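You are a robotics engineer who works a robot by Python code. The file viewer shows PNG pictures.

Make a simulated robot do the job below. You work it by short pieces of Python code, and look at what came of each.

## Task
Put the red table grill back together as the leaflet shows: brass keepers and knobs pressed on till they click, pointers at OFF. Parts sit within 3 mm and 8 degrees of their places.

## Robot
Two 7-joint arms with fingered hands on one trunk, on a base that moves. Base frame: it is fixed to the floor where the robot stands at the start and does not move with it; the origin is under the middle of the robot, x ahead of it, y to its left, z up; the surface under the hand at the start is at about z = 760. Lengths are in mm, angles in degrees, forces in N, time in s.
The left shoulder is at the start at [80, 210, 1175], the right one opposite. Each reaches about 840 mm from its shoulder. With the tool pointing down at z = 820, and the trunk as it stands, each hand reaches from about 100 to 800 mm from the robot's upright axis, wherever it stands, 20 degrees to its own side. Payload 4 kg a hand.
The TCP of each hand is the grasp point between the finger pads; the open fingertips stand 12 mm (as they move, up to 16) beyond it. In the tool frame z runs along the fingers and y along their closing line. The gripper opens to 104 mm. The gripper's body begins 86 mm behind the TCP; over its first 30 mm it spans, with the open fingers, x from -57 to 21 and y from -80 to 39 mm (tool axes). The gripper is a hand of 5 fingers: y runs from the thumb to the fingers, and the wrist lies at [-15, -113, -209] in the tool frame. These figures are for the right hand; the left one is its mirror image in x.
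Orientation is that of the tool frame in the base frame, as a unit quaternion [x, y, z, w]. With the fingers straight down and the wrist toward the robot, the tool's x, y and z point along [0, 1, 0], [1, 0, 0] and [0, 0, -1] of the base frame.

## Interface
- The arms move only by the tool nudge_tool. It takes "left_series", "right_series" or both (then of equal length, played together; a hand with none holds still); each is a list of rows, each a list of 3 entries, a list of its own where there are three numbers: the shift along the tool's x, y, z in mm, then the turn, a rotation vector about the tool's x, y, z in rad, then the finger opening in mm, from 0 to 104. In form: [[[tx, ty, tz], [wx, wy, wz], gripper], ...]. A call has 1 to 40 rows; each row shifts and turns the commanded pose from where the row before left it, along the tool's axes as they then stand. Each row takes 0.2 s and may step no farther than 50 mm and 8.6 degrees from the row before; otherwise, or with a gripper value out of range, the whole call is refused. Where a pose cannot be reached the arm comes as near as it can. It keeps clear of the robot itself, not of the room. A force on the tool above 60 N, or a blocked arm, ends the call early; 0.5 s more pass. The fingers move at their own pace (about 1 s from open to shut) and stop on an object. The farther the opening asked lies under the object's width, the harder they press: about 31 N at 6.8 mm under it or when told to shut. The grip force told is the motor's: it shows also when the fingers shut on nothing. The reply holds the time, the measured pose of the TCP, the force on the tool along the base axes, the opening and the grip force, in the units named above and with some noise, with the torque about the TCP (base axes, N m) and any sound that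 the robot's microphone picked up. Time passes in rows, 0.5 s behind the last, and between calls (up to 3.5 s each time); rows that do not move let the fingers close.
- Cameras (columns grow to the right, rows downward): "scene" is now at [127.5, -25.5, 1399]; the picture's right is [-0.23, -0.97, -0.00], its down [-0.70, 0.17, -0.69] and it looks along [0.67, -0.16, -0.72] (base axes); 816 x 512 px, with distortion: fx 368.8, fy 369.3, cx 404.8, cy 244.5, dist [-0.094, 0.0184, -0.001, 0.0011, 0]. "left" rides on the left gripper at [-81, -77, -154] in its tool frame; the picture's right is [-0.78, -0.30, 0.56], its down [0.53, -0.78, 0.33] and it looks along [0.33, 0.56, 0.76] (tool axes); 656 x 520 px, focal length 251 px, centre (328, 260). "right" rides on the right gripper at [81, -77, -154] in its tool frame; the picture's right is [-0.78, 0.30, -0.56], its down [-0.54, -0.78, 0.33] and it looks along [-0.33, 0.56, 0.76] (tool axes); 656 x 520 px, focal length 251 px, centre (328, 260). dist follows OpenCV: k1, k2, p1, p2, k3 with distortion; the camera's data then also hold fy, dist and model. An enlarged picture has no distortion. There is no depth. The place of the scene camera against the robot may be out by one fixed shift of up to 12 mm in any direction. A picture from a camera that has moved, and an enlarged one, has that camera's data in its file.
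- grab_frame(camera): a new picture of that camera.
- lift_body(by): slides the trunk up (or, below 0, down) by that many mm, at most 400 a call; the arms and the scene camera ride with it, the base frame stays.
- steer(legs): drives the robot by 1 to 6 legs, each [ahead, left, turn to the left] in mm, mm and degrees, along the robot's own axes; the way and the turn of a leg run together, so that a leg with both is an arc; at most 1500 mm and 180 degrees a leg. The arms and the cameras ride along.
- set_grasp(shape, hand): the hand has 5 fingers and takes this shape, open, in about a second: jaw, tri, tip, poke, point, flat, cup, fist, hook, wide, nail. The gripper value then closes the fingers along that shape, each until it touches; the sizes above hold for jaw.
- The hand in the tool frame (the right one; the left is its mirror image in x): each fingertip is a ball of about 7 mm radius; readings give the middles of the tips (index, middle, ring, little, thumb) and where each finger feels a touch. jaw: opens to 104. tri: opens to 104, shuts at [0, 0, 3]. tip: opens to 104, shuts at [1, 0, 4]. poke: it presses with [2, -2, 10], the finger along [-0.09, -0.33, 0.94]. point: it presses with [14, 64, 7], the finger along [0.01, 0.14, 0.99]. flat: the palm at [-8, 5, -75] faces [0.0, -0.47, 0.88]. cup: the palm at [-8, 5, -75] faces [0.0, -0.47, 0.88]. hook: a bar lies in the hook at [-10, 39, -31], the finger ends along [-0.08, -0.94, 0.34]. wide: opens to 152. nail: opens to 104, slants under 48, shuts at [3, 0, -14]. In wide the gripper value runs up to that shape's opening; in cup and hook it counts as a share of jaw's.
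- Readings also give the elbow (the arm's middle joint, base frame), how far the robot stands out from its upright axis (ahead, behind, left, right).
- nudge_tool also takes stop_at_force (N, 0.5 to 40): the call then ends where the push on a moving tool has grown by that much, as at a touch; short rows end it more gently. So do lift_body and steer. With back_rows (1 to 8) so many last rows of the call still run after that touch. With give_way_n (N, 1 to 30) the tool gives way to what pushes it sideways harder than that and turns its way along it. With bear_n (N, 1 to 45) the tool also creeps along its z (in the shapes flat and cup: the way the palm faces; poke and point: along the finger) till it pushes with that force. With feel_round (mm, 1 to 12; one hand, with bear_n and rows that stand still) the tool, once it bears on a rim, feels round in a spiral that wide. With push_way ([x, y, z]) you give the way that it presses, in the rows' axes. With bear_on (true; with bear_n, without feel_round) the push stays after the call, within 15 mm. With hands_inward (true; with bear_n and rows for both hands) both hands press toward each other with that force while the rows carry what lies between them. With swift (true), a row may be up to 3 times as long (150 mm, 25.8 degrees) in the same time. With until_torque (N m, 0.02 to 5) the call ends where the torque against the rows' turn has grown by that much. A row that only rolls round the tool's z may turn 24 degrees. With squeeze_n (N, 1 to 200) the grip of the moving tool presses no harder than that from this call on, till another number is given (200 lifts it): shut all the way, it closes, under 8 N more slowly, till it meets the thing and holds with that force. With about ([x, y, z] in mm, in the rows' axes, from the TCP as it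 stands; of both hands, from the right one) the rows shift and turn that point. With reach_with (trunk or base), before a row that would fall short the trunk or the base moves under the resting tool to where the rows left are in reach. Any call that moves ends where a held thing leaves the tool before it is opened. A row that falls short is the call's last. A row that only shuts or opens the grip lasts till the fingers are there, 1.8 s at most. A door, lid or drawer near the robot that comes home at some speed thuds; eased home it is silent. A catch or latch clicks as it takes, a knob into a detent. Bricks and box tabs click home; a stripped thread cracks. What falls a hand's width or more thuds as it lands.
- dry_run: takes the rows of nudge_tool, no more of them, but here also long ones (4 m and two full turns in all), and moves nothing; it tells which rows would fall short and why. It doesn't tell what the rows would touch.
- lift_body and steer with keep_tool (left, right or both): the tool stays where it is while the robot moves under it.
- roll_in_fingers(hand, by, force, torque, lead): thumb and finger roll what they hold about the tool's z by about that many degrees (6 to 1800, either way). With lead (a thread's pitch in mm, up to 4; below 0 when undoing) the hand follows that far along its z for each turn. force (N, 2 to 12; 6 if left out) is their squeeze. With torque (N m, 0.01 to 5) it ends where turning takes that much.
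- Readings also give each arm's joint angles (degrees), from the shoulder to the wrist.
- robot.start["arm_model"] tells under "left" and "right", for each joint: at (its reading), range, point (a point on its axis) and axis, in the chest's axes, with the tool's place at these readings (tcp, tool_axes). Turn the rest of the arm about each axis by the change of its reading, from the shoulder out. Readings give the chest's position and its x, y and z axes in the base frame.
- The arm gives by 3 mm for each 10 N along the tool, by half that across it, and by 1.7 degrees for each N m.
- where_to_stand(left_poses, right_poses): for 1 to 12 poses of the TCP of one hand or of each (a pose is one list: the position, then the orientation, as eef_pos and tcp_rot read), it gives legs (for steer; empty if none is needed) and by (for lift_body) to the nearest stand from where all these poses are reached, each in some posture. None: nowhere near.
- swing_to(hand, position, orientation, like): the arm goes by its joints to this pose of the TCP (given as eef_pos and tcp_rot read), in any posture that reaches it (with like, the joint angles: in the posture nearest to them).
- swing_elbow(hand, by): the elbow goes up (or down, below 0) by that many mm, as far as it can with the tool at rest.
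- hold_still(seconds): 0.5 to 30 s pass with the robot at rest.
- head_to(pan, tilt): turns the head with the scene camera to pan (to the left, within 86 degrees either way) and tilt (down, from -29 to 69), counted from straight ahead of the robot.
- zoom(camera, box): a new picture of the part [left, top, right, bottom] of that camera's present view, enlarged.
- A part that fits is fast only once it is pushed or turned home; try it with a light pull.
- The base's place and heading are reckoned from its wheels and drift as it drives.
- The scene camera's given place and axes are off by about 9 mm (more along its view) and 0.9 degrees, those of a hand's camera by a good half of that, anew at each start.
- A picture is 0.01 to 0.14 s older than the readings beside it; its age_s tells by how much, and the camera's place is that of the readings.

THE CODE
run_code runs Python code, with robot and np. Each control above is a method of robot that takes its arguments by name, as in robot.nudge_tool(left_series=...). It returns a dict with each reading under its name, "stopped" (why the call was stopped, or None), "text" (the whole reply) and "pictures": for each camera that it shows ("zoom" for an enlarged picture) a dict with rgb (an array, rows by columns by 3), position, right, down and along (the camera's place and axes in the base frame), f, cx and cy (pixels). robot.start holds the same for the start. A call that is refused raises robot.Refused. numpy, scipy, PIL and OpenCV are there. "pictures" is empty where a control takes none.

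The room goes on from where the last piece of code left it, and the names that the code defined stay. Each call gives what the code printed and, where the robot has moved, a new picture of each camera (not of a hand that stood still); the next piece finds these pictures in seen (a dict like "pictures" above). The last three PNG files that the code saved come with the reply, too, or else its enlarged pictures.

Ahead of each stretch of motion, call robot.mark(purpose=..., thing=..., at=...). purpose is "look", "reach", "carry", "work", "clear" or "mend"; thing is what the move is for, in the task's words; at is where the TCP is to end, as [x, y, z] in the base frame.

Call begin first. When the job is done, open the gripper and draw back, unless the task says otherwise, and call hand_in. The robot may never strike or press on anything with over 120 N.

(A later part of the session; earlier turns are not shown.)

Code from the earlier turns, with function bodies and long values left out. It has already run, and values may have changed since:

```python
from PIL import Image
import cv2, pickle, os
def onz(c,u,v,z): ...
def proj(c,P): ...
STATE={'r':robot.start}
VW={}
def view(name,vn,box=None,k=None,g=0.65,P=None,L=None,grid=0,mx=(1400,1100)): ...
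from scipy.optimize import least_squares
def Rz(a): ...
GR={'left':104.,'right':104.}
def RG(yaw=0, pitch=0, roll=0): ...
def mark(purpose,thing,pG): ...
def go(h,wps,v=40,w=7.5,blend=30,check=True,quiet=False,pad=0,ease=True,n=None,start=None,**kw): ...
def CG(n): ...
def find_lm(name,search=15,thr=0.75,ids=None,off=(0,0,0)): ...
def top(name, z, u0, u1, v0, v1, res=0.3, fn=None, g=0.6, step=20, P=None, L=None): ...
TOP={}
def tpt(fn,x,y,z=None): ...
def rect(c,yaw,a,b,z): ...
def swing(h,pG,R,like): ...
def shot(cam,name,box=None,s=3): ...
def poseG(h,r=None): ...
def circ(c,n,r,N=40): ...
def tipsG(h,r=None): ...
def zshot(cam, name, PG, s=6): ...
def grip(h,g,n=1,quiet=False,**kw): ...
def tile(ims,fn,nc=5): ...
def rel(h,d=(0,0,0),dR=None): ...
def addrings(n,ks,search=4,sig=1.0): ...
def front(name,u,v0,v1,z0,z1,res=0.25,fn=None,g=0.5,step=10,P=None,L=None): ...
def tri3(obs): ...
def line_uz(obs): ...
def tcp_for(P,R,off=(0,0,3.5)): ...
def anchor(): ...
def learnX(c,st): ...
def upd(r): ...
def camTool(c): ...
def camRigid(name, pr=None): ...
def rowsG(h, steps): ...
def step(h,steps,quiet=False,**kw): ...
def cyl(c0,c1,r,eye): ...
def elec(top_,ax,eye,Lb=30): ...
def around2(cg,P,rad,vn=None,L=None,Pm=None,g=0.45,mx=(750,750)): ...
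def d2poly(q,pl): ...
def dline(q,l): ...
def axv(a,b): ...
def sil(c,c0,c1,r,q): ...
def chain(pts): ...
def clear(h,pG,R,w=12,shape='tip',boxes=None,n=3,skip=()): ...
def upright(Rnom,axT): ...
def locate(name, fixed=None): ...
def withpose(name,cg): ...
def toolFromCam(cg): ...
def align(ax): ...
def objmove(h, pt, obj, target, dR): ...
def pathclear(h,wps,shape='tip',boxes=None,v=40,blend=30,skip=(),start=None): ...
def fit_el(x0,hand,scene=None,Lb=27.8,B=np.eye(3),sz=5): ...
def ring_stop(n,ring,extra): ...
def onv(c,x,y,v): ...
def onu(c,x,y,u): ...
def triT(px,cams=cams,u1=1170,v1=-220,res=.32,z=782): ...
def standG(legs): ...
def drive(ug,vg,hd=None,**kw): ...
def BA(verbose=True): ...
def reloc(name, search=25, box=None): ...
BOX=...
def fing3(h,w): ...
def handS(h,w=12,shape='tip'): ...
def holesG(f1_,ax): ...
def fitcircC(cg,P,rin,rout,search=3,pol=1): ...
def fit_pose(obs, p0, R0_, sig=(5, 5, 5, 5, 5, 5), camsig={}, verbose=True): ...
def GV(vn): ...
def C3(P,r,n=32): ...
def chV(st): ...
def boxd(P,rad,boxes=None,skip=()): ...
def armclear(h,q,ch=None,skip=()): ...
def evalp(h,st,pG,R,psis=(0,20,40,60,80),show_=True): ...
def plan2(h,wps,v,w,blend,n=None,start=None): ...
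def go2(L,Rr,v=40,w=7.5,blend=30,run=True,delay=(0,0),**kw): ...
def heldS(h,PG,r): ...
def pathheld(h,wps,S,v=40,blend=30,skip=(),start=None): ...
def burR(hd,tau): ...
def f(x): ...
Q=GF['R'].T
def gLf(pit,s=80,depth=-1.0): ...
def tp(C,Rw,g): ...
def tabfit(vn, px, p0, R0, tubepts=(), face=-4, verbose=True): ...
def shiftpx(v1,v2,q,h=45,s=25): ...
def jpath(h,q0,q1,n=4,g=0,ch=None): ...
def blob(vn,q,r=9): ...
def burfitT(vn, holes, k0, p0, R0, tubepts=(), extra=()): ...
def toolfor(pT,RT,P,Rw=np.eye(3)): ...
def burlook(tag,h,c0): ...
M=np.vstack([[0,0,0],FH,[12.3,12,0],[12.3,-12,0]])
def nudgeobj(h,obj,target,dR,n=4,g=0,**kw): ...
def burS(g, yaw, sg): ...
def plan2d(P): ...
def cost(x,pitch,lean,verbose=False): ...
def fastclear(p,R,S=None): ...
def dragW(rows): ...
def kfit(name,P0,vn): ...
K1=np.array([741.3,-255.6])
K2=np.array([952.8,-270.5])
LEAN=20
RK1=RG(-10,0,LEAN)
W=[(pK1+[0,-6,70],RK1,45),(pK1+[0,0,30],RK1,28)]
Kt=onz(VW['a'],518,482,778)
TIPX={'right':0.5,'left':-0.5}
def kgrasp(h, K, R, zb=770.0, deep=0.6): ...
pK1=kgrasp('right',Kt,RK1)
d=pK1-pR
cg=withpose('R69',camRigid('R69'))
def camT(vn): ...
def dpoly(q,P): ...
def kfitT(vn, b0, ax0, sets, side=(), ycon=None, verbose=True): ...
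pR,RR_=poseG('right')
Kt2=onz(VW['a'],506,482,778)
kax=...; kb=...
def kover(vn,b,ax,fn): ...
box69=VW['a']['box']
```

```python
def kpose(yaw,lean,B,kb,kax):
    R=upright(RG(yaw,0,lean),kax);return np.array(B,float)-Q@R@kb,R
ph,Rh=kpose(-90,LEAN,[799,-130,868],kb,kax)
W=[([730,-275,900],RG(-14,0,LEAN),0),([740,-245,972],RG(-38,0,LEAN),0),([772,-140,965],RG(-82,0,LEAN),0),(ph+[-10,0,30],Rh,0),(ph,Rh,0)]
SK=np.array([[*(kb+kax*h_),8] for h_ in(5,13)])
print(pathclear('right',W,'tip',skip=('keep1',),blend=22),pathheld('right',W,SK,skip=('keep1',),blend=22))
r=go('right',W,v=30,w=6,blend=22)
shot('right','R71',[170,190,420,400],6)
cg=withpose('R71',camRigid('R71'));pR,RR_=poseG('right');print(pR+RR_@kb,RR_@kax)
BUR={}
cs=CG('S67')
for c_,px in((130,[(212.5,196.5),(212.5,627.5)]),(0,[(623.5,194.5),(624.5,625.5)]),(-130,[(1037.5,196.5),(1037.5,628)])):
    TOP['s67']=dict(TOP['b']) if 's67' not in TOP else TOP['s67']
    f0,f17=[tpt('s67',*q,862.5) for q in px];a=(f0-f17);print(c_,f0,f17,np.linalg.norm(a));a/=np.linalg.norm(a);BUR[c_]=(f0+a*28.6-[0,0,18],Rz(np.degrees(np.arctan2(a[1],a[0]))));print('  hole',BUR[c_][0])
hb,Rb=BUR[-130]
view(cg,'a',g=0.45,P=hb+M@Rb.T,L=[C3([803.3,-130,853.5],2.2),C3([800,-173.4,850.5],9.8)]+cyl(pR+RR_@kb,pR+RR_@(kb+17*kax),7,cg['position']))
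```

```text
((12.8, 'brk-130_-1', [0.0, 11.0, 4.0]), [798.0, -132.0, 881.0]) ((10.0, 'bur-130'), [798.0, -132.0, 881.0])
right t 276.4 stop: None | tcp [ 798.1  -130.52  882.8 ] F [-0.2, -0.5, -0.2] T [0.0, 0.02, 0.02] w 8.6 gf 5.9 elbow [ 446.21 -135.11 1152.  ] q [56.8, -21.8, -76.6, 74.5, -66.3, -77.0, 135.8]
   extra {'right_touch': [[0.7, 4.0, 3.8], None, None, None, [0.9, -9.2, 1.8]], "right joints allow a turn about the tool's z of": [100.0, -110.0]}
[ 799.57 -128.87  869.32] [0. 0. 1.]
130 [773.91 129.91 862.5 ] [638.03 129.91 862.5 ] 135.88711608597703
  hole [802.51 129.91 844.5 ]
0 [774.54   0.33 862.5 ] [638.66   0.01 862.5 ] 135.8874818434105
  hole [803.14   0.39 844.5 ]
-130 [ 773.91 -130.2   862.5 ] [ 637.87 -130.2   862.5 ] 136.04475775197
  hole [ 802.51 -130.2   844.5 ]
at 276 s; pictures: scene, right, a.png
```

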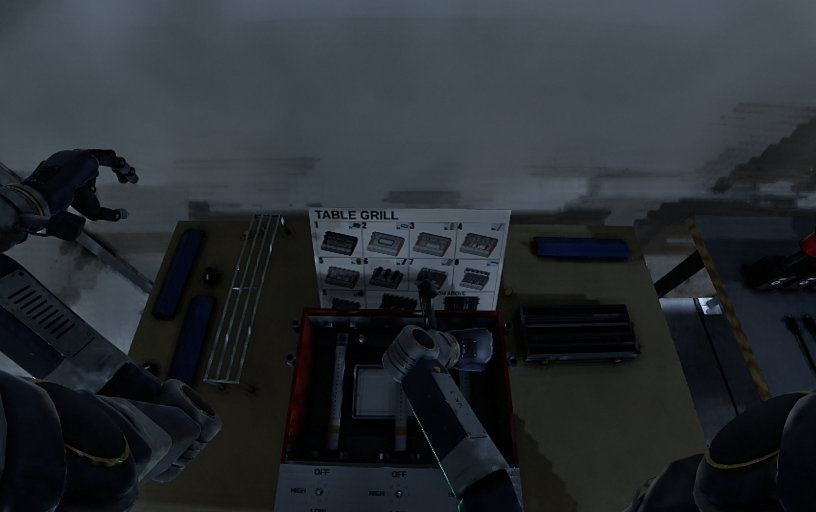

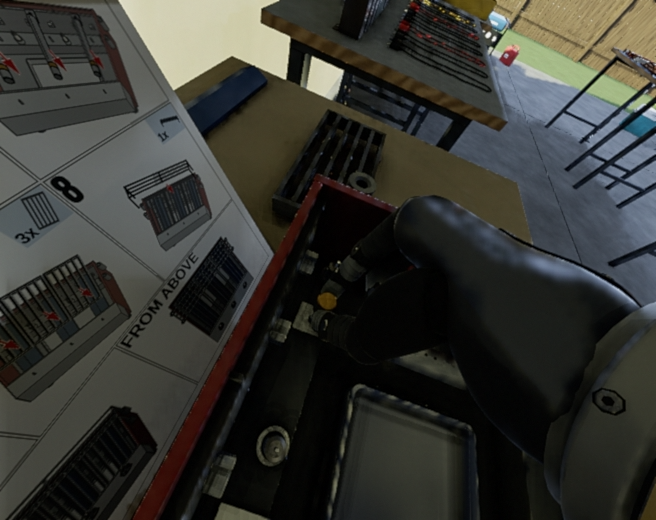

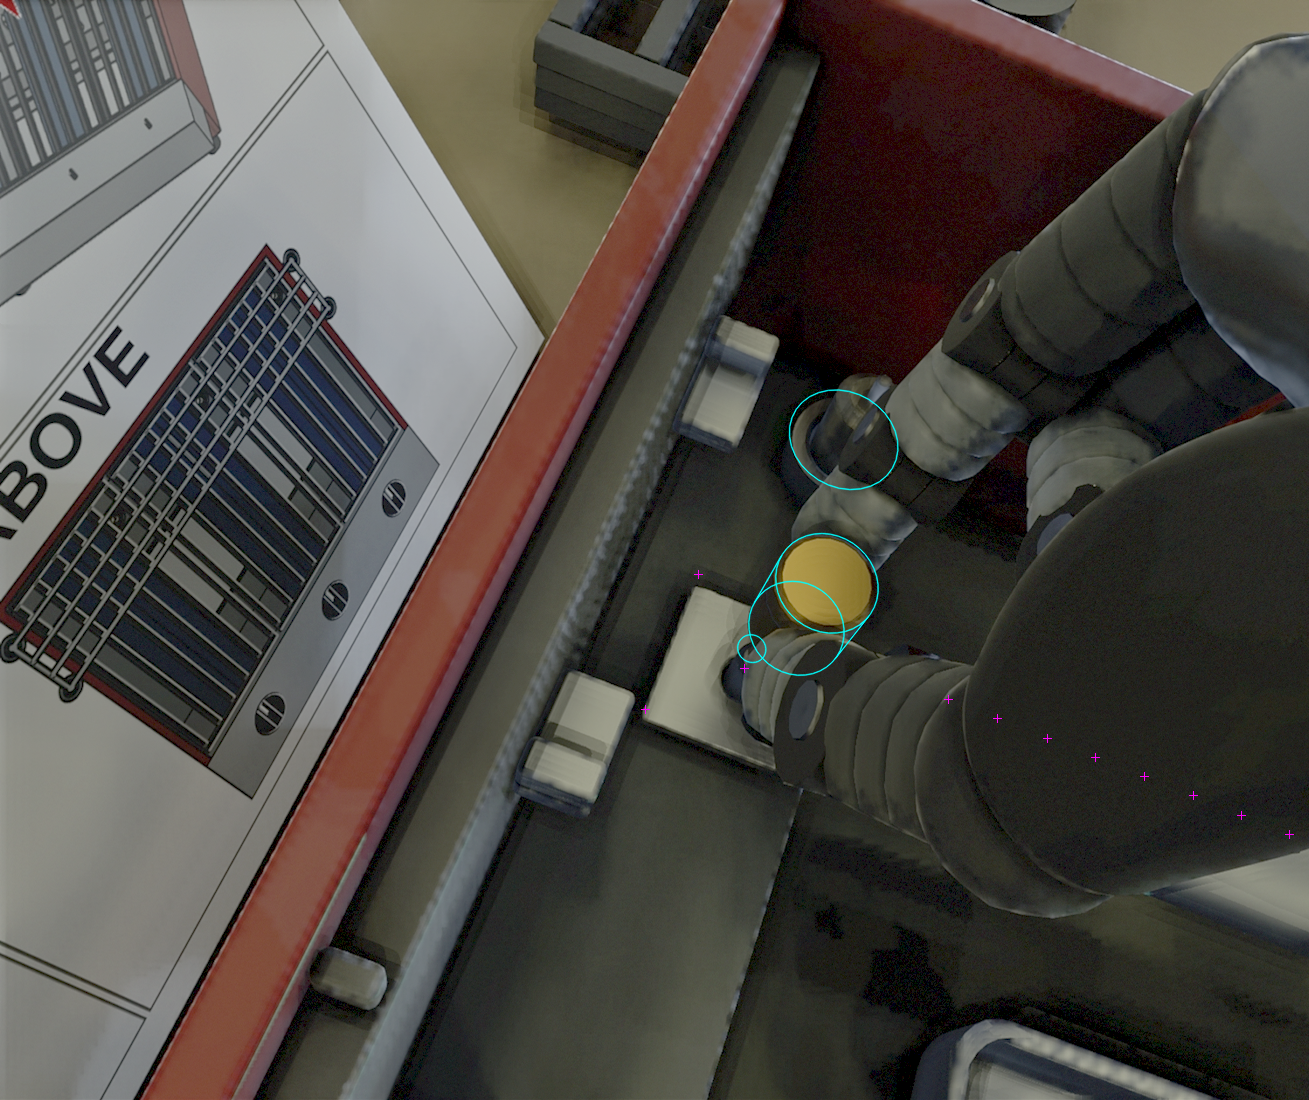

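```python
shot('right','R72',[0,0,480,520],3)
print(find_lm('R72',search=10))
cg=withpose('R72',locate('R72'))
pc,Rc=toolFromCam(cg);print('tool',pc,'keeper',pc+Rc@kb,Rc@kax)
cg6=withpose('R71',cg)
Lk=[C3([803.3,-130,853.5],2.2),C3([800,-173.4,850.5],9.8),C3([800,-43.4,850.5],9.8),C3(hb,3.6),rect(hb+Rb@[-6.25,0,0],0,18.55,12,844.5)]
around2(cg6,[803,-135,850],45,'a',L=Lk,g=0.45,mx=(1000,1000))
view(cg,'b',[600,1150,1250,1560],L=Lk+[rect(BUR[0][0]+[-6.25,0,0],0,18.55,12,844.5)],g=0.45,mx=(1000,1000))
```

```text
7
locate R72 7 pts, shift [ 0.85 -0.5   0.02  0.13 -0.07 -0.04] med res 0.19 max 0.9
tool [ 799.28 -131.31  882.93] keeper [ 800.77 -129.69  869.45] [-0.    0.01  1.  ]
at 276 s; pictures: a.png, b.png
```

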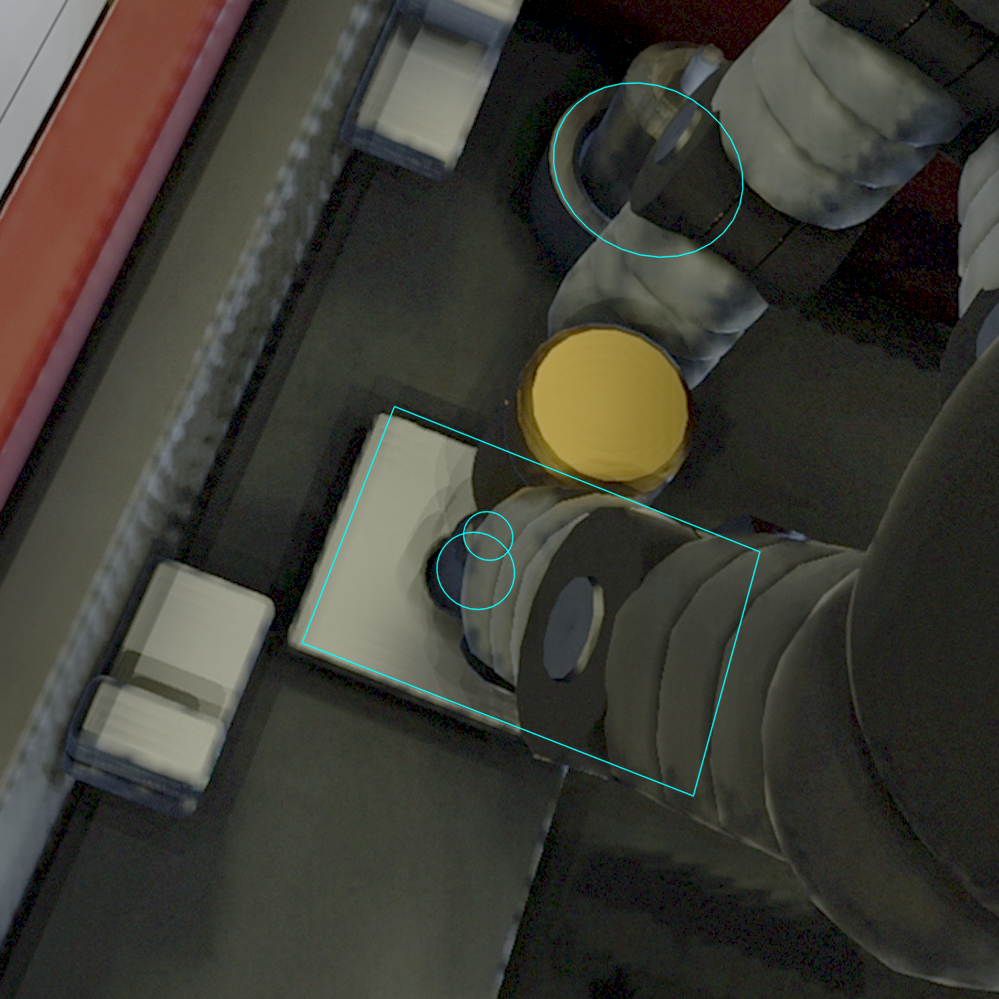

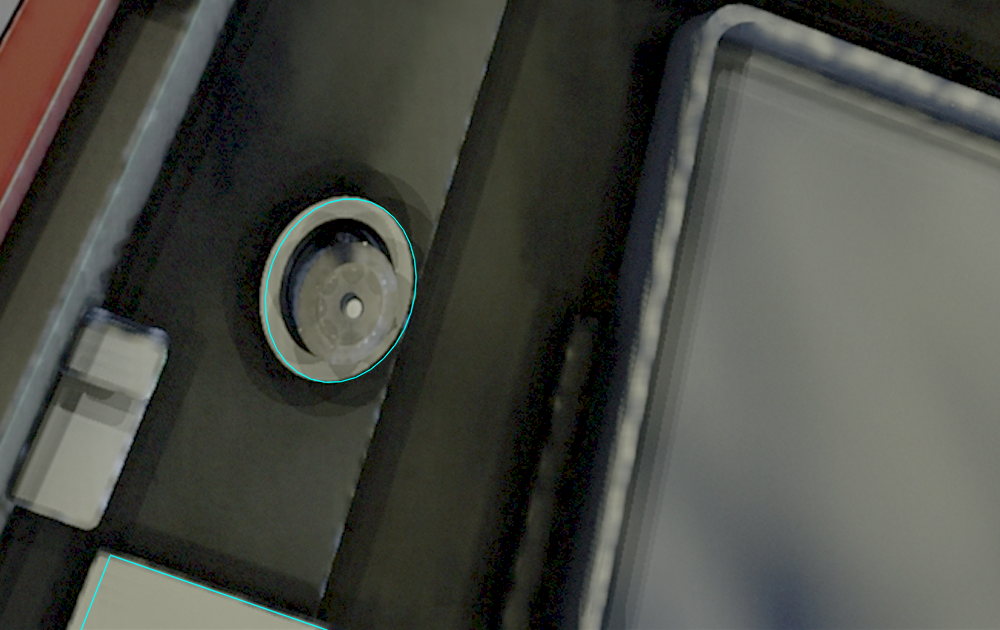

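```python
mark('work','brass keeper',pc+[3,0,-25])
z0=poseG('right')[0][2]
r=step('right',[((1.8,0,-5),None,0),((1.2,0,-5),None,0),((0,0,-4),None,0)]+[((0,0,-1.5),None,0)]*7,stop_at_force=2.5)
print('bottom at',869.45+poseG('right')[0][2]-z0,r.get('heard'))
shot('right','R73',[0,0,480,520],3);find_lm('R73',search=10)
cg=withpose('R73',locate('R73'));pc,Rc=toolFromCam(cg);print('tool',pc,'keeper',pc+Rc@kb,Rc@kax)
shot('right','R74',[260,240,390,370],6);view(CG('R74'),'b',box69,g=0.45,mx=(1000,1000));kover('b',kb,kax,'b')
```

```text
right t 279.1 stop: None | tcp [ 801.64 -129.03  858.6 ] F [0.0, 0.1, -0.2] T [-0.03, -0.01, 0.0] w 8.5 gf 6.3 elbow [ 455.71 -137.3  1149.  ] q [62.0, -20.8, -80.5, 68.3, -66.8, -74.3, 139.2]
   extra {'right_touch': [[1.3, 6.8, 3.5], None, None, None, [0.3, -8.7, 1.9]], "right joints allow a turn about the tool's z of": [90.0, -240.0]}
bottom at 845.2500000000002 None
locate R73 6 pts, shift [ 1.02 -1.05  0.25  0.12 -0.03 -0.  ] med res 0.23 max 1.0
tool [ 802.89 -130.36  858.96] keeper [ 804.37 -128.73  845.47] [-0.    0.01  1.  ]
at 279 s; pictures: scene, right, b.png
```

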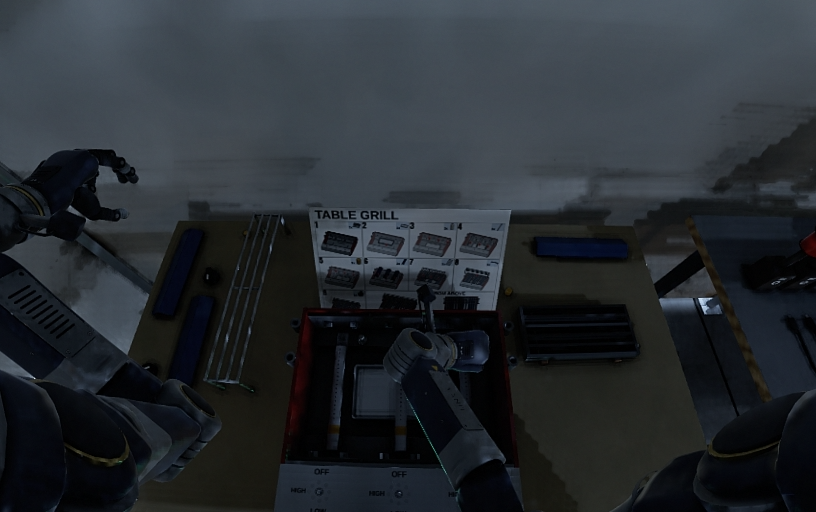

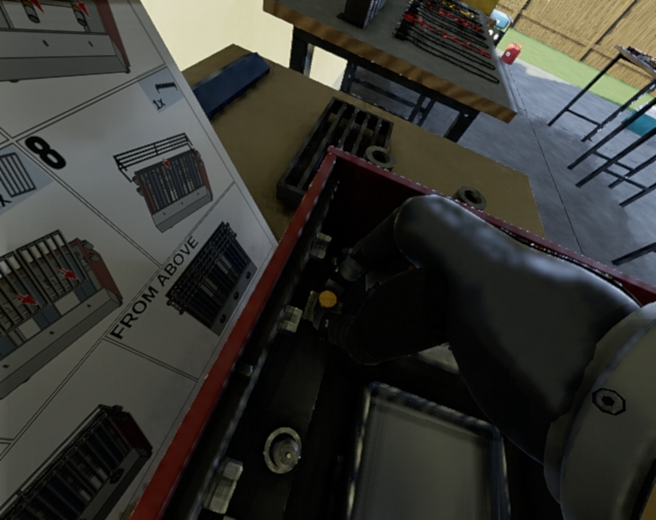

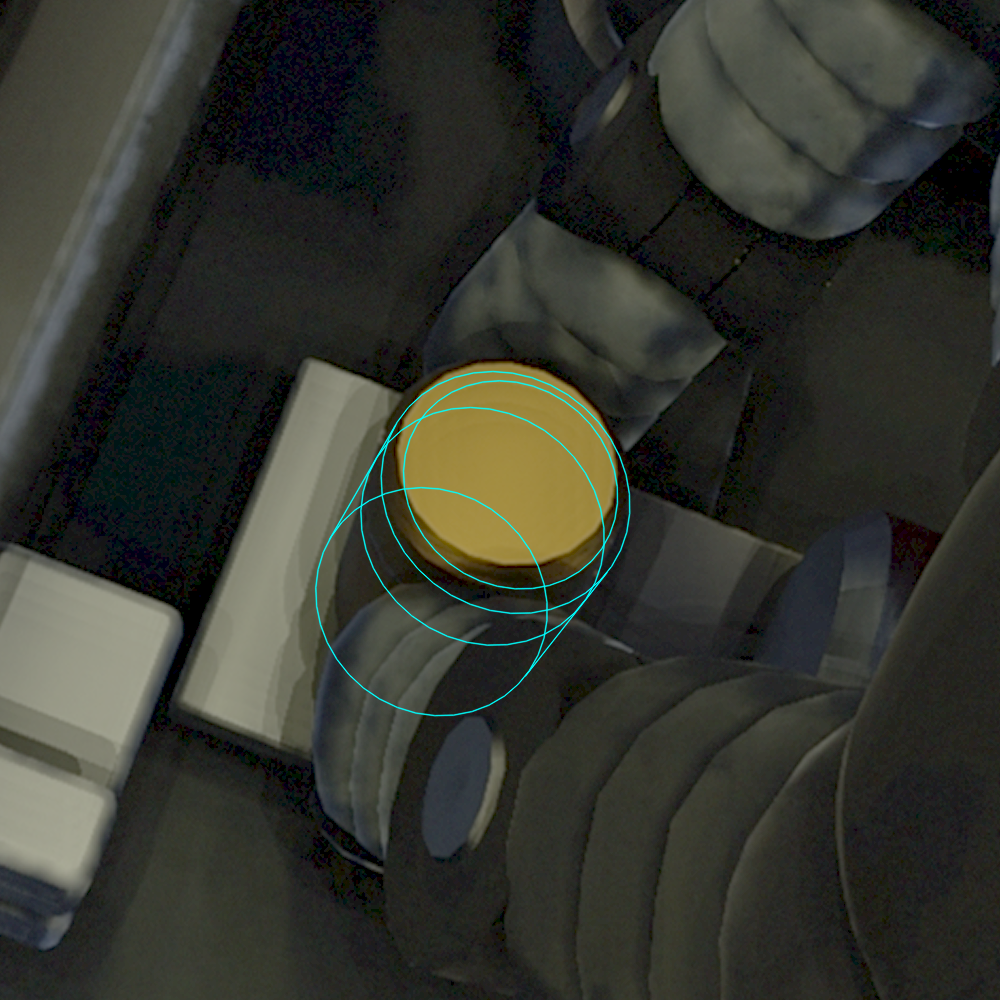

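```python
r=grip('right',0,squeeze_n=24)
r=step('right',[((0,0,-1.2),None,0)]*6,stop_at_force=16)
print(r.get('heard'),r['right_fingertips'])
shot('right','R75',[260,240,390,370],6);view(CG('R75'),'b',box69,g=0.45,mx=(1000,1000));kover('b',kb,kax,'b')
```

```text
right t 279.8 stop: None | tcp [ 802.06 -129.44  858.1 ] F [-1.5, 1.4, -0.2] T [0.02, 0.02, 0.01] w 7.2 gf 24.2 elbow [ 455.71 -137.3  1149.  ] q [62.2, -20.7, -80.6, 68.2, -66.7, -74.2, 139.2]
   extra {'left_mean force': [-0.42, -0.18, -0.02], 'right_mean force': [-1.34, 1.68, 0.11], 'right_touch': [[1.7, 5.6, 3.0], None, None, None, [-0.3, -7.6, 2.6]], "right joints allow a turn about the tool's z of": [90.0, -240.0]}
   tips [[1.0, 8.7, 3.3], [-8.6, -2.3, -57.1], [-25.3, -4.1, -64.3], [-35.9, -5.6, -70.0], [-0.2, -12.3, 2.7]]
right t 281.4 stop: None | tcp [ 800.21 -129.89  855.4 ] F [-2.1, 2.5, 8.4] T [-0.01, 0.0, -0.01] w 5.8 gf 24.2 elbow [ 459.15 -138.31 1152.2 ] q [62.4, -20.5, -80.8, 67.4, -66.9, -73.6, 139.9]
   extra {'right_touch': [[0.8, 5.2, 4.5], None, None, None, [0.1, -8.1, 2.0]], "right joints allow a turn about the tool's z of": [90.0, -230.0], 'heard': 'snap'}
snap [[0.3, 8.0, 3.8], [-8.0, -2.3, -58.1], [-24.8, -3.8, -65.9], [-37.7, -5.5, -71.1], [-1.0, -12.2, 2.1]]
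at 281 s; pictures: scene, right, b.png
```

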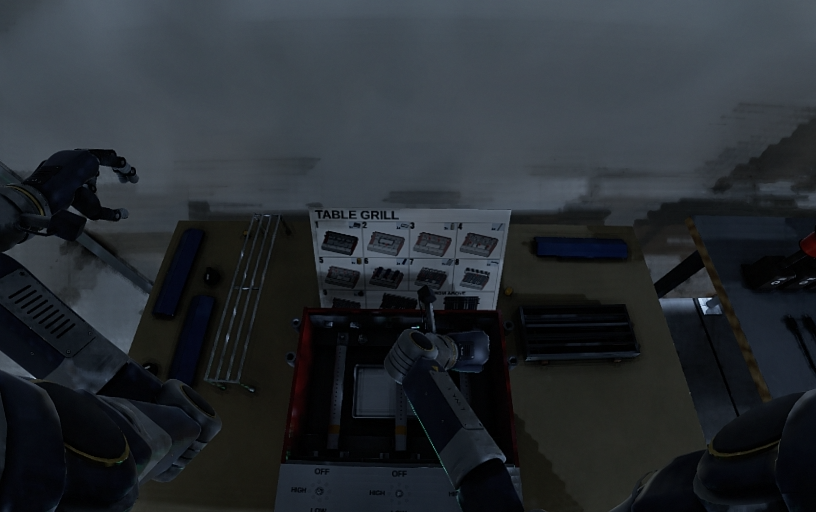

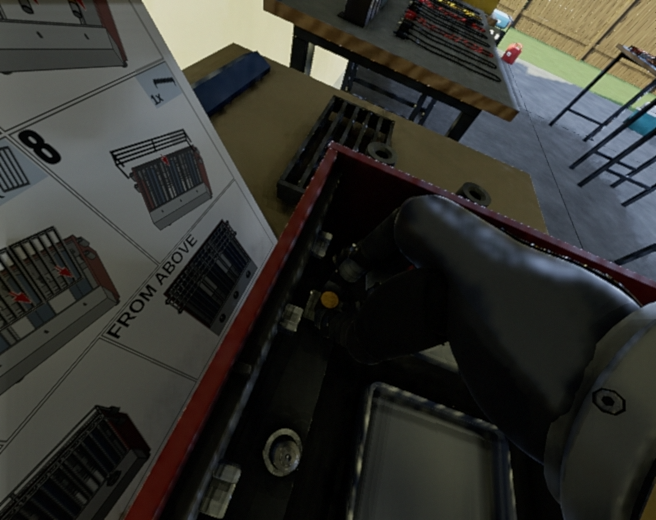

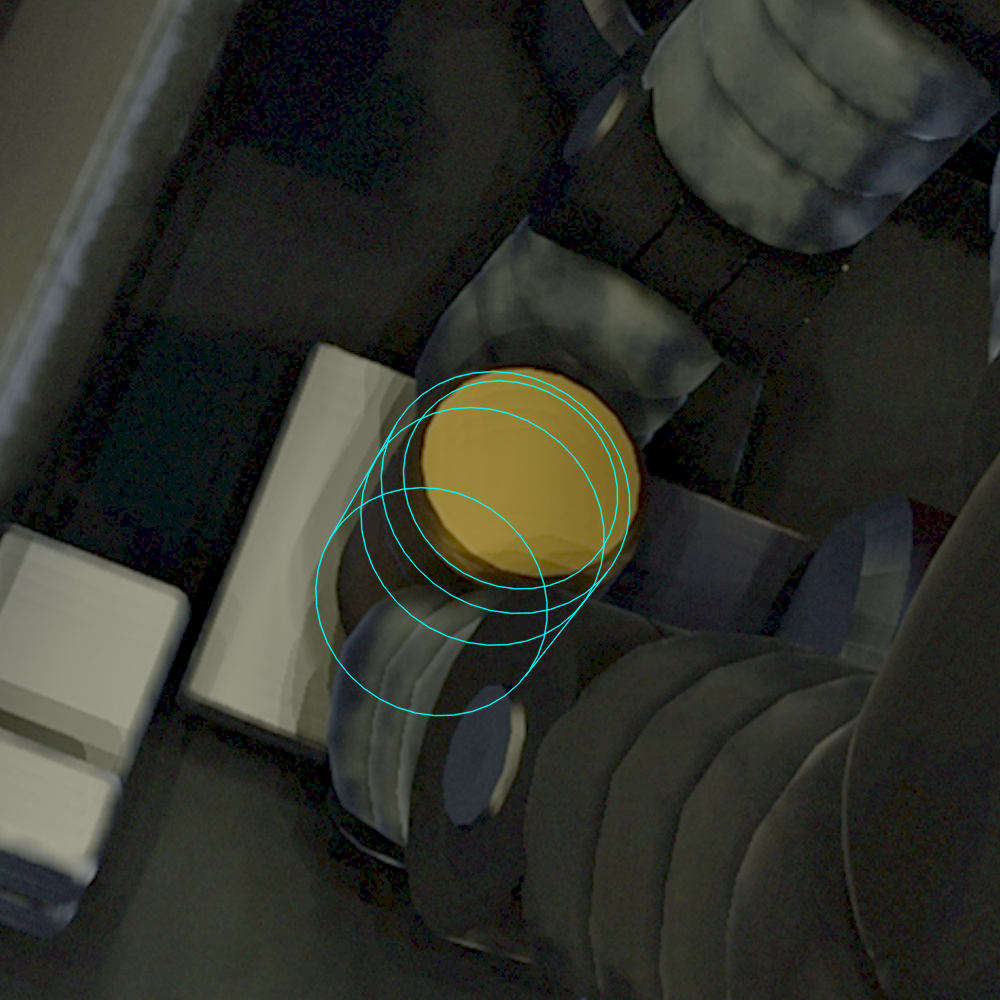

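```python
r=step('right',[((0,0,2.2),None,0)]*3+[((0,0,0),None,0)]*2)
print(r.get('heard'),r.get('right_mean force'))
```

```text
right t 282.5 stop: None | tcp [ 800.67 -130.91  855.2 ] F [-2.0, 2.4, -2.4] T [-0.02, 0.03, 0.01] w 5.5 gf 23.8 elbow [ 458.16 -137.22 1152.  ] q [62.3, -20.6, -80.6, 67.8, -66.7, -74.0, 139.3]
   extra {'left_mean force': [-0.28, 0.19, 0.39], 'right_mean force': [-2.04, 1.65, -3.32], 'right_touch': [[1.3, 5.0, 3.2], None, None, None, [-0.5, -7.8, 1.6]], "right joints allow a turn about the tool's z of": [90.0, -240.0]}
None [-2.04, 1.65, -3.32]
at 283 s; pictures: scene
```

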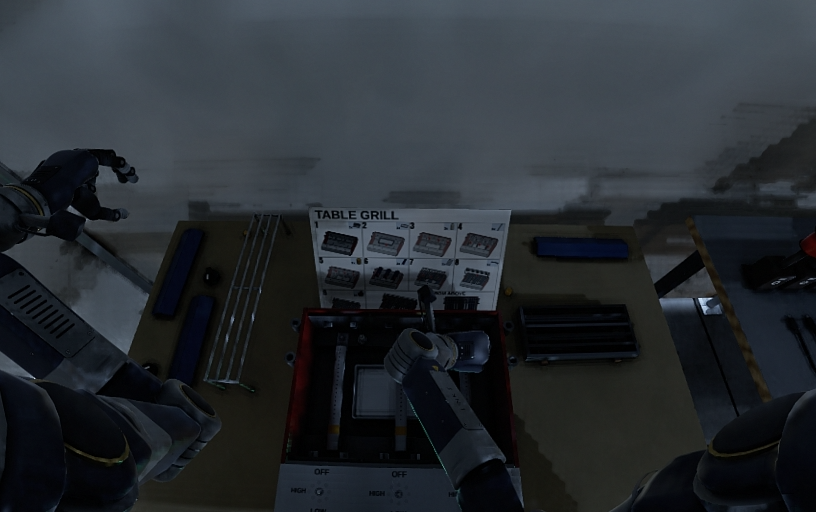

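```python
BOX['grates']=([773,-553,760],[905,-282,799.5]);BOX.pop('keep1',None);BOX['k-130']=([796,-137,844],[810.5,-123,862.5])
LEAN=15
for yaw in(-40,-30,-20,20): 
    R=RG(yaw,0,LEAN);print(yaw,clear('right',kgrasp('right',K2,R),R,26,'tip',skip=('keep2','table'),n=2))
RK2=RG(-30,0,LEAN);pK2=kgrasp('right',K2,RK2)
mark('clear','brass keeper',[790,-135,960])
r=grip('right',20,squeeze_n=6)
pR,RR_=rel('right')
W=[(pR+[-3,0,22],RR_,20),(pR+[-14,0,60],RR_,22),([800,-165,975],RG(-72,0,LEAN),26),([890,-290,955],RG(-42,0,LEAN),28),(pK2+[-4,-6,85],RK2,28),(pK2+[0,0,32],RK2,28)]
print(pathclear('right',W,'tip',skip=('k-130','tab','keep2'),blend=18))
mark('reach','brass keeper',pK2)
r=go('right',W,v=32,w=7,blend=18)
shot('right','R76',[210,210,390,390],6)
cg=withpose('R76',camRigid('R76'))
around2(cg,[*K2,775],40,'a',L=cyl([*K2,760],[*K2,778],7,cg['position']),g=0.5,mx=(1000,1000))
zshot('scene','S76',np.array([[780,-100,845],[830,-190,870]]),6);around2(CG('S76'),[803,-140,855],40,'b',L=cyl([803.3,-129.7,844.5],[803.3,-129.7,862.5],7,CG('S76')['position']))
```

```text
-40 [(-1.3, 'sock808_-1', [-15.0, -103.0, -196.0]), (3.4, 'grates', [-44.0, -3.0, -45.0])]
-30 [(10.4, 'grates', [-44.0, -3.0, -45.0]), (14.5, 'sock808_-1', [-15.0, -106.0, -200.0])]
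-20 [(8.3, 'grates', [-0.0, -36.0, -38.0]), (29.2, 'leafbase', [-0.0, -20.0, 3.0])]
20 [(8.3, 'grates', [-0.0, -34.0, -31.0]), (29.3, 'leafbase', [0.0, 20.0, 4.0])]
right t 284.4 stop: None | tcp [ 800.69 -131.01  854.9 ] F [-0.3, 0.0, 0.3] T [0.0, -0.03, 0.0] w 19.3 gf 0.0 elbow [ 458.16 -137.22 1152.  ] q [62.2, -20.6, -80.6, 67.7, -66.8, -73.9, 139.7]
   extra {'left_mean force': [0.24, 0.01, -0.01], 'right_mean force': [-0.31, 0.32, 0.13], "right joints allow a turn about the tool's z of": [90.0, -240.0]}
   tips [[0.5, 16.4, 4.5], [-7.9, -4.7, -48.5], [-24.8, -7.1, -57.6], [-35.5, -7.6, -62.4], [-0.5, -18.5, 2.7]]
((3.1, 'el-130', [2.0, 27.0, -20.0]), [800.0, -131.0, 859.0])
right t 288.3 stop: None | tcp [ 953.62 -270.83  808.4 ] F [-0.4, -0.9, 0.2] T [0.05, -0.01, -0.02] w 26.1 gf 0.0 elbow [ 544.58 -246.12 1129.8 ] q [28.0, 8.6, -23.7, 53.8, -4.3, -22.4, 35.3]
   extra {"right joints allow a turn about the tool's z of": [90.0, 0.0]}
at 288 s; pictures: scene, right, a.png, b.png
```

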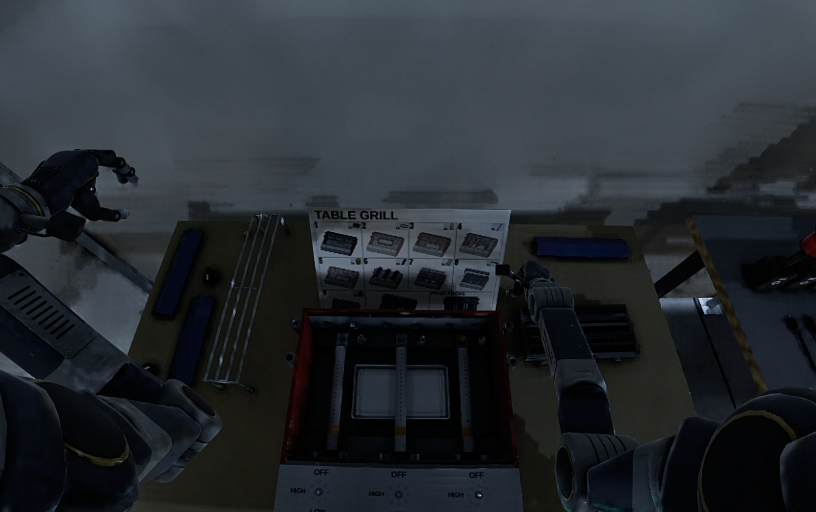

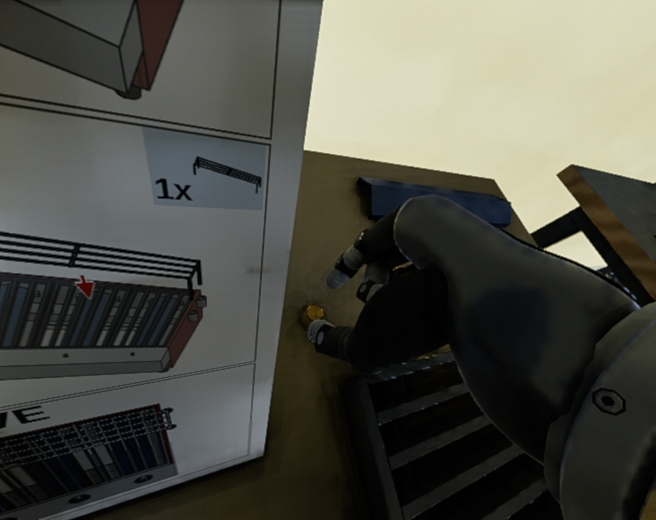

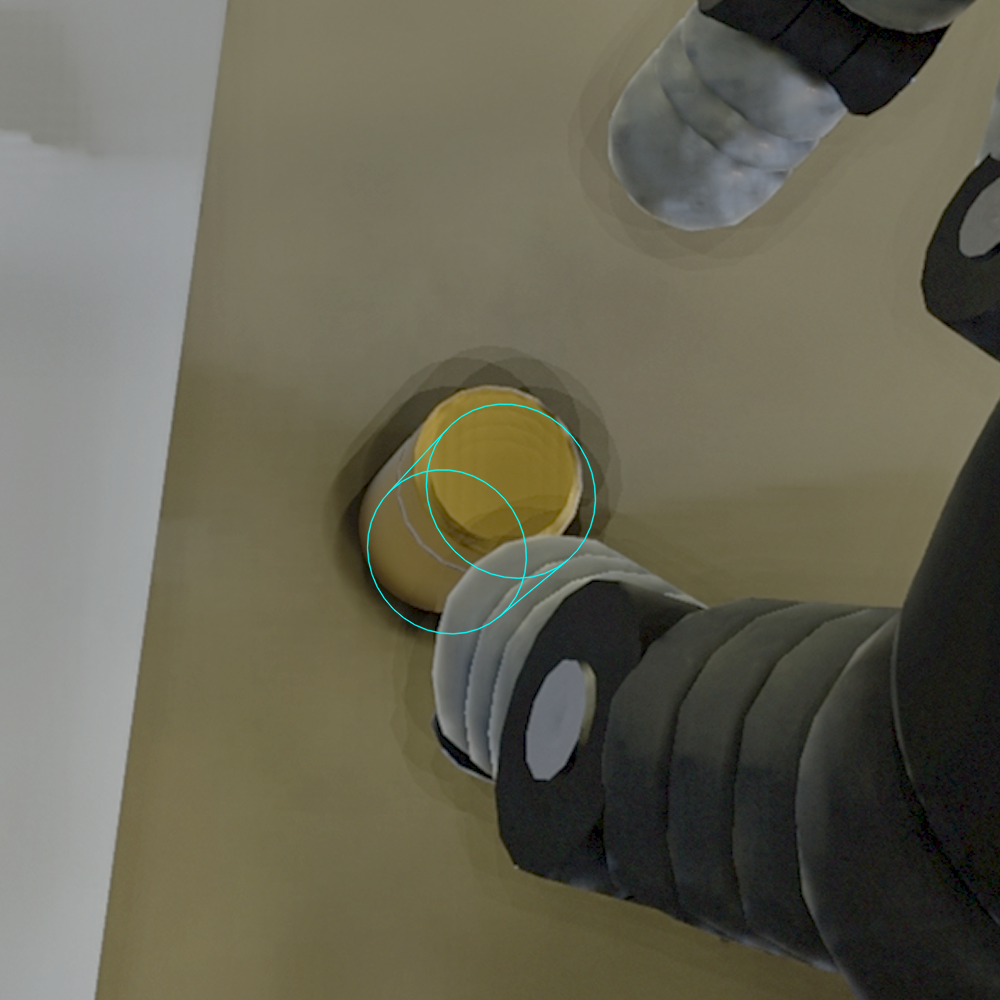

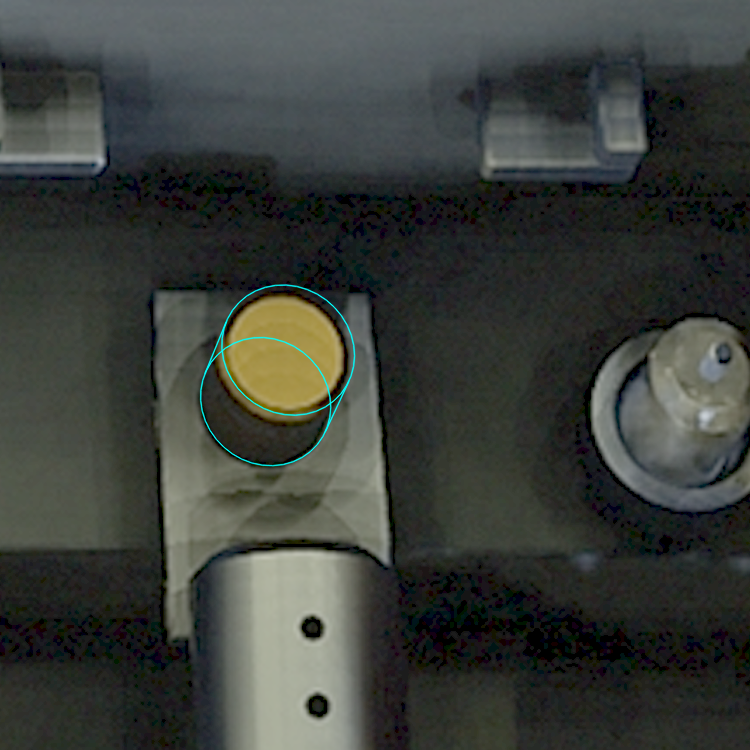

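```python
Kt=onz(VW['a'],501,466,778);print(Kt)
pK2=kgrasp('right',Kt,RK2,zb=770.2)+Q@RK2@[0,1.0,0];pR,RR_=poseG('right');d=pK2-pR;print(d)
r=step('right',[(d*[.5,.5,.2],None,27),(d*[.4,.4,.35],None,26),(d*[.1,.1,.3],None,25),(d*[0,0,.15],None,24)])
r=grip('right',0,squeeze_n=6);print(tipsG('right')[[0,4]])
shot('right','R77',[260,240,390,370],6);cg=withpose('R77',camRigid('R77'));view(cg,'a',box69,g=0.5,mx=(1000,1000));pR0,RR0=poseG('right')
mark('carry','brass keeper',[802,0,858])
r=step('right',[((0,0,6),None,0),((-1,-1,14),None,0),((-2,-2,16),None,0)])
shot('right','R78',[260,240,390,370],6);view(CG('R78'),'b',box69,g=0.5,mx=(1000,1000))
```

```text
[ 954.75 -270.02  778.  ]
[  1.61  -0.35 -35.05]
right t 289.6 stop: None | tcp [ 954.9  -271.85  773.5 ] F [0.2, 0.0, 0.4] T [0.01, -0.01, 0.01] w 24.7 gf 0.0 elbow [ 569.46 -246.8  1134.  ] q [23.6, 13.0, -22.2, 41.4, -8.9, -14.6, 42.9]
   extra {"right joints allow a turn about the tool's z of": [70.0, 0.0]}
right t 290.7 stop: None | tcp [ 954.66 -271.7   773.5 ] F [0.3, -0.5, -0.1] T [-0.01, -0.03, 0.0] w 12.0 gf 6.0 elbow [ 569.46 -246.8  1134.  ] q [23.6, 13.0, -22.2, 41.5, -8.9, -14.6, 42.9]
   extra {'left_mean force': [0.14, -0.1, -0.07], 'right_mean force': [0.06, 0.2, 0.19], 'right_touch': [[0.7, 5.8, 2.4], None, None, None, [0.3, -6.5, 2.2]], "right joints allow a turn about the tool's z of": [70.0, 0.0]}
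   tips [[0.8, 11.5, 3.0], [-8.9, -2.7, -49.0], [-25.3, -7.0, -57.5], [-36.1, -8.1, -63.8], [-0.2, -13.0, 2.0]]
[[ 965.37 -276.18  770.82]
 [ 943.61 -264.86  771.5 ]]
right t 291.8 stop: None | tcp [ 951.37 -275.5   810.  ] F [0.0, 0.0, -0.3] T [0.01, 0.02, 0.0] w 11.9 gf 5.9 elbow [ 544.72 -240.43 1129.4 ] q [28.9, 8.6, -23.6, 54.1, -2.3, -22.6, 32.4]
   extra {'right_touch': [[0.4, 5.5, 2.8], None, None, None, [0.7, -6.9, 2.1]], "right joints allow a turn about the tool's z of": [100.0, 0.0]}
at 292 s; pictures: scene, right, a.png, b.png
```

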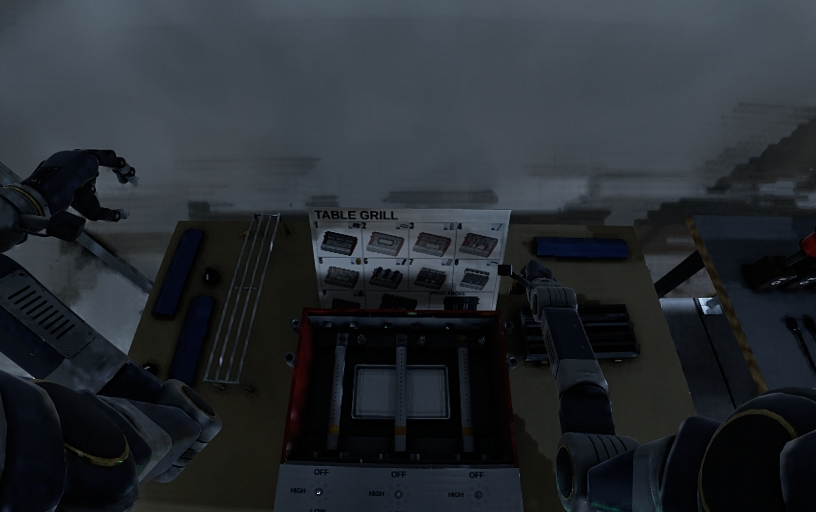

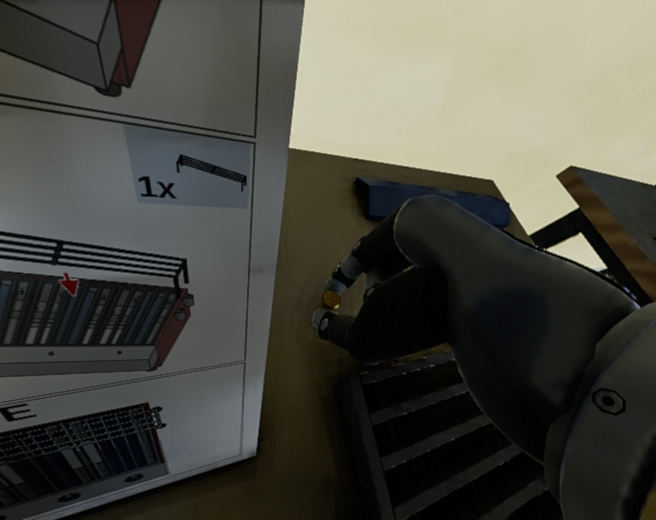

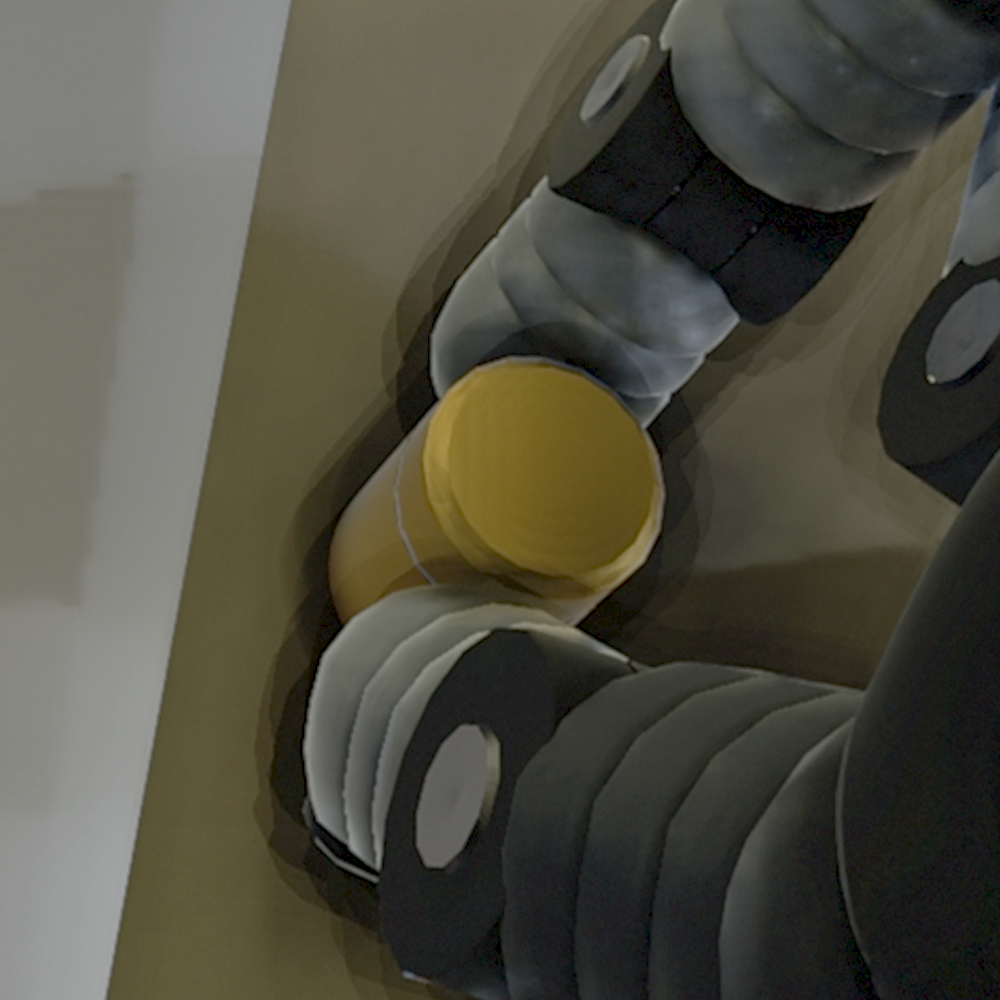

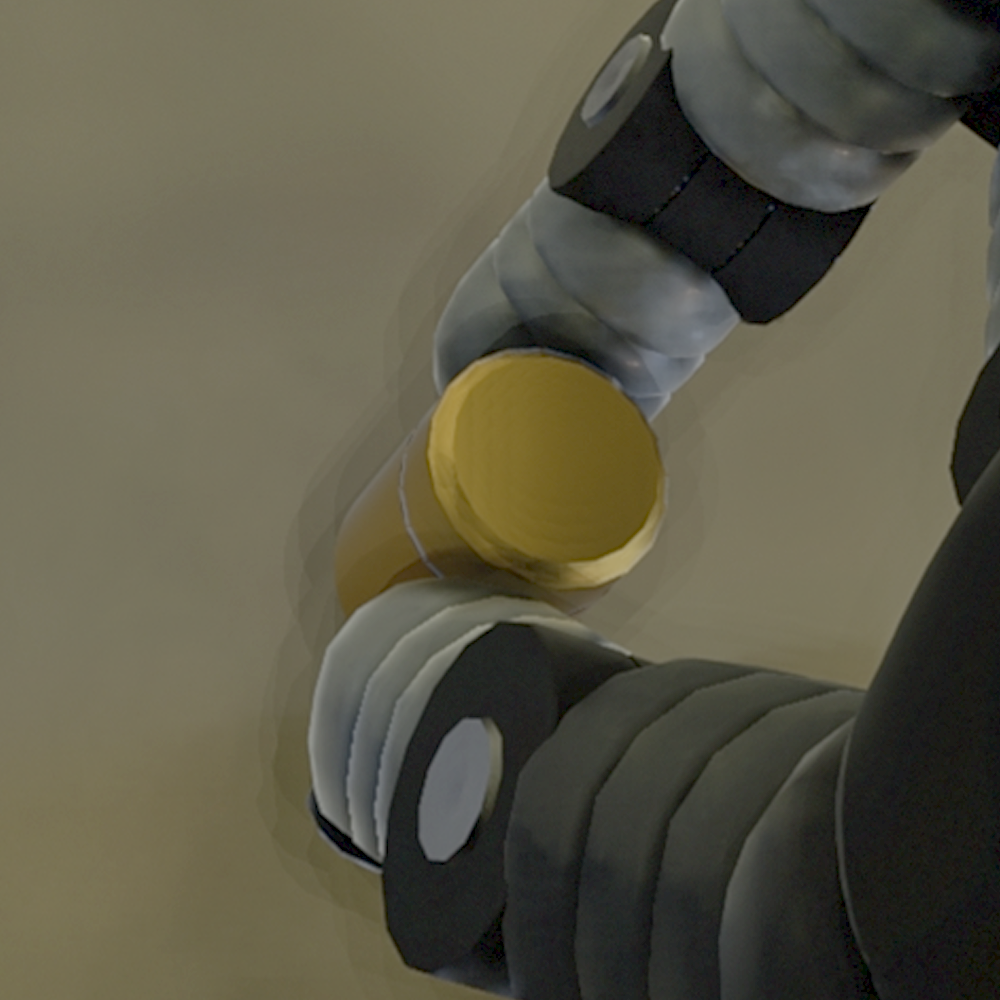

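```python
Kt2=onz(VW['a'],551,467,778);kb=RR0.T@(np.array([*Kt2[:2],760])-pR0);kax=RR0.T@[0,0,1.];print(Kt2,kb,kax)
kb,kax=kfitT('b',kb,kax,{(18,6):[(455,450),(480,378),(545,354),(620,392),(659,480),(630,545),(575,561),(495,529)],(17,7):[(429,450),(667,490),(470,540),(580,590),(640,560)],(12,7):[(402,480),(412,530),(438,574)],(0,7):[(336,575),(341,600),(347,614)]},side=[(360,500),(420,424),(610,594)])
ph,Rh=kpose(-88,LEAN,[799.5,0,868],kb,kax)
W=[([925,-283,890],RG(-32,0,LEAN),0),([870,-250,975],RG(-45,0,LEAN),0),([795,-110,962],RG(-72,0,LEAN),0),(ph+[-9,-6,32],Rh,0),(ph,Rh,0)]
SK=np.array([[*(kb+kax*h_),8] for h_ in(5,13)])
print(pathclear('right',W,'tip',skip=('keep2',),blend=22),pathheld('right',W,SK,skip=('keep2',),blend=22))
r=go('right',W,v=30,w=6,blend=22)
def klook(h,tag,c_):
    shot(h,h[0].upper()+tag,[0,0,480,520] if h=='right' else [176,0,656,520],3);n=h[0].upper()+tag;find_lm(n,search=10)
    cg=withpose(n,locate(n));pc,Rc=toolFromCam(cg);print('tool',pc,'keeper',pc+Rc@kb,Rc@kax)
    shot(h,n+'z',[250,230,380,360] if h=='right' else [276,230,406,360],6);cg6=withpose(n+'z',cg);hb,Rb=BUR[c_]
    Lk=[C3([803.3,c_+0.3,853.5],2.2),C3([800,c_-43.4,850.5],10),C3(hb,3.8),rect(hb+Rb@[-5.9,0,0],0,18.9,12,844.5),circ(pc+Rc@(kb+18*kax),Rc@kax,6)]+cyl(pc+Rc@kb,pc+Rc@(kb+17*kax),7,cg['position'])
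    around2(cg6,[803,c_-5,850],42,'a',L=Lk,g=0.45,mx=(1000,1000));return pc,Rc
pc,Rc=klook('right','79',0)
```

```text
[ 954.81 -271.71  778.  ] [-3.41  0.11 13.06] [ 0.26  0.   -0.97]
bottom [-3.78 -0.35 12.76] axis [ 0.27  0.06 -0.96] mid [-1.07  0.26  3.16] tilt change [ 0.8 -3.4] rms 1.11
((11.1, 'brk0_-1', [1.0, 15.0, -4.0]), [800.0, 0.0, 881.0]) ((10.4, 'bur0'), [800.0, 0.0, 881.0])
right t 296.0 stop: None | tcp [799.91   1.95 881.2 ] F [0.3, 0.6, -0.4] T [-0.01, -0.02, -0.01] w 11.9 gf 5.7 elbow [ 507.09  -43.93 1192.  ] q [88.9, -38.6, -102.4, 45.4, -83.8, -82.3, 145.3]
   extra {'right_touch': [[1.1, 6.2, 2.6], None, None, None, [-0.2, -6.8, 2.1]], "right joints allow a turn about the tool's z of": [50.0, -190.0]}
locate R79 11 pts, shift [ 1.19 -0.73 -0.28 -0.11 -0.25 -0.1 ] med res 0.36 max 1.2
tool [801.6    1.72 880.54] keeper [801.46   1.27 867.23] [-0. -0.  1.]
at 296 s; pictures: scene, right, a.png
```

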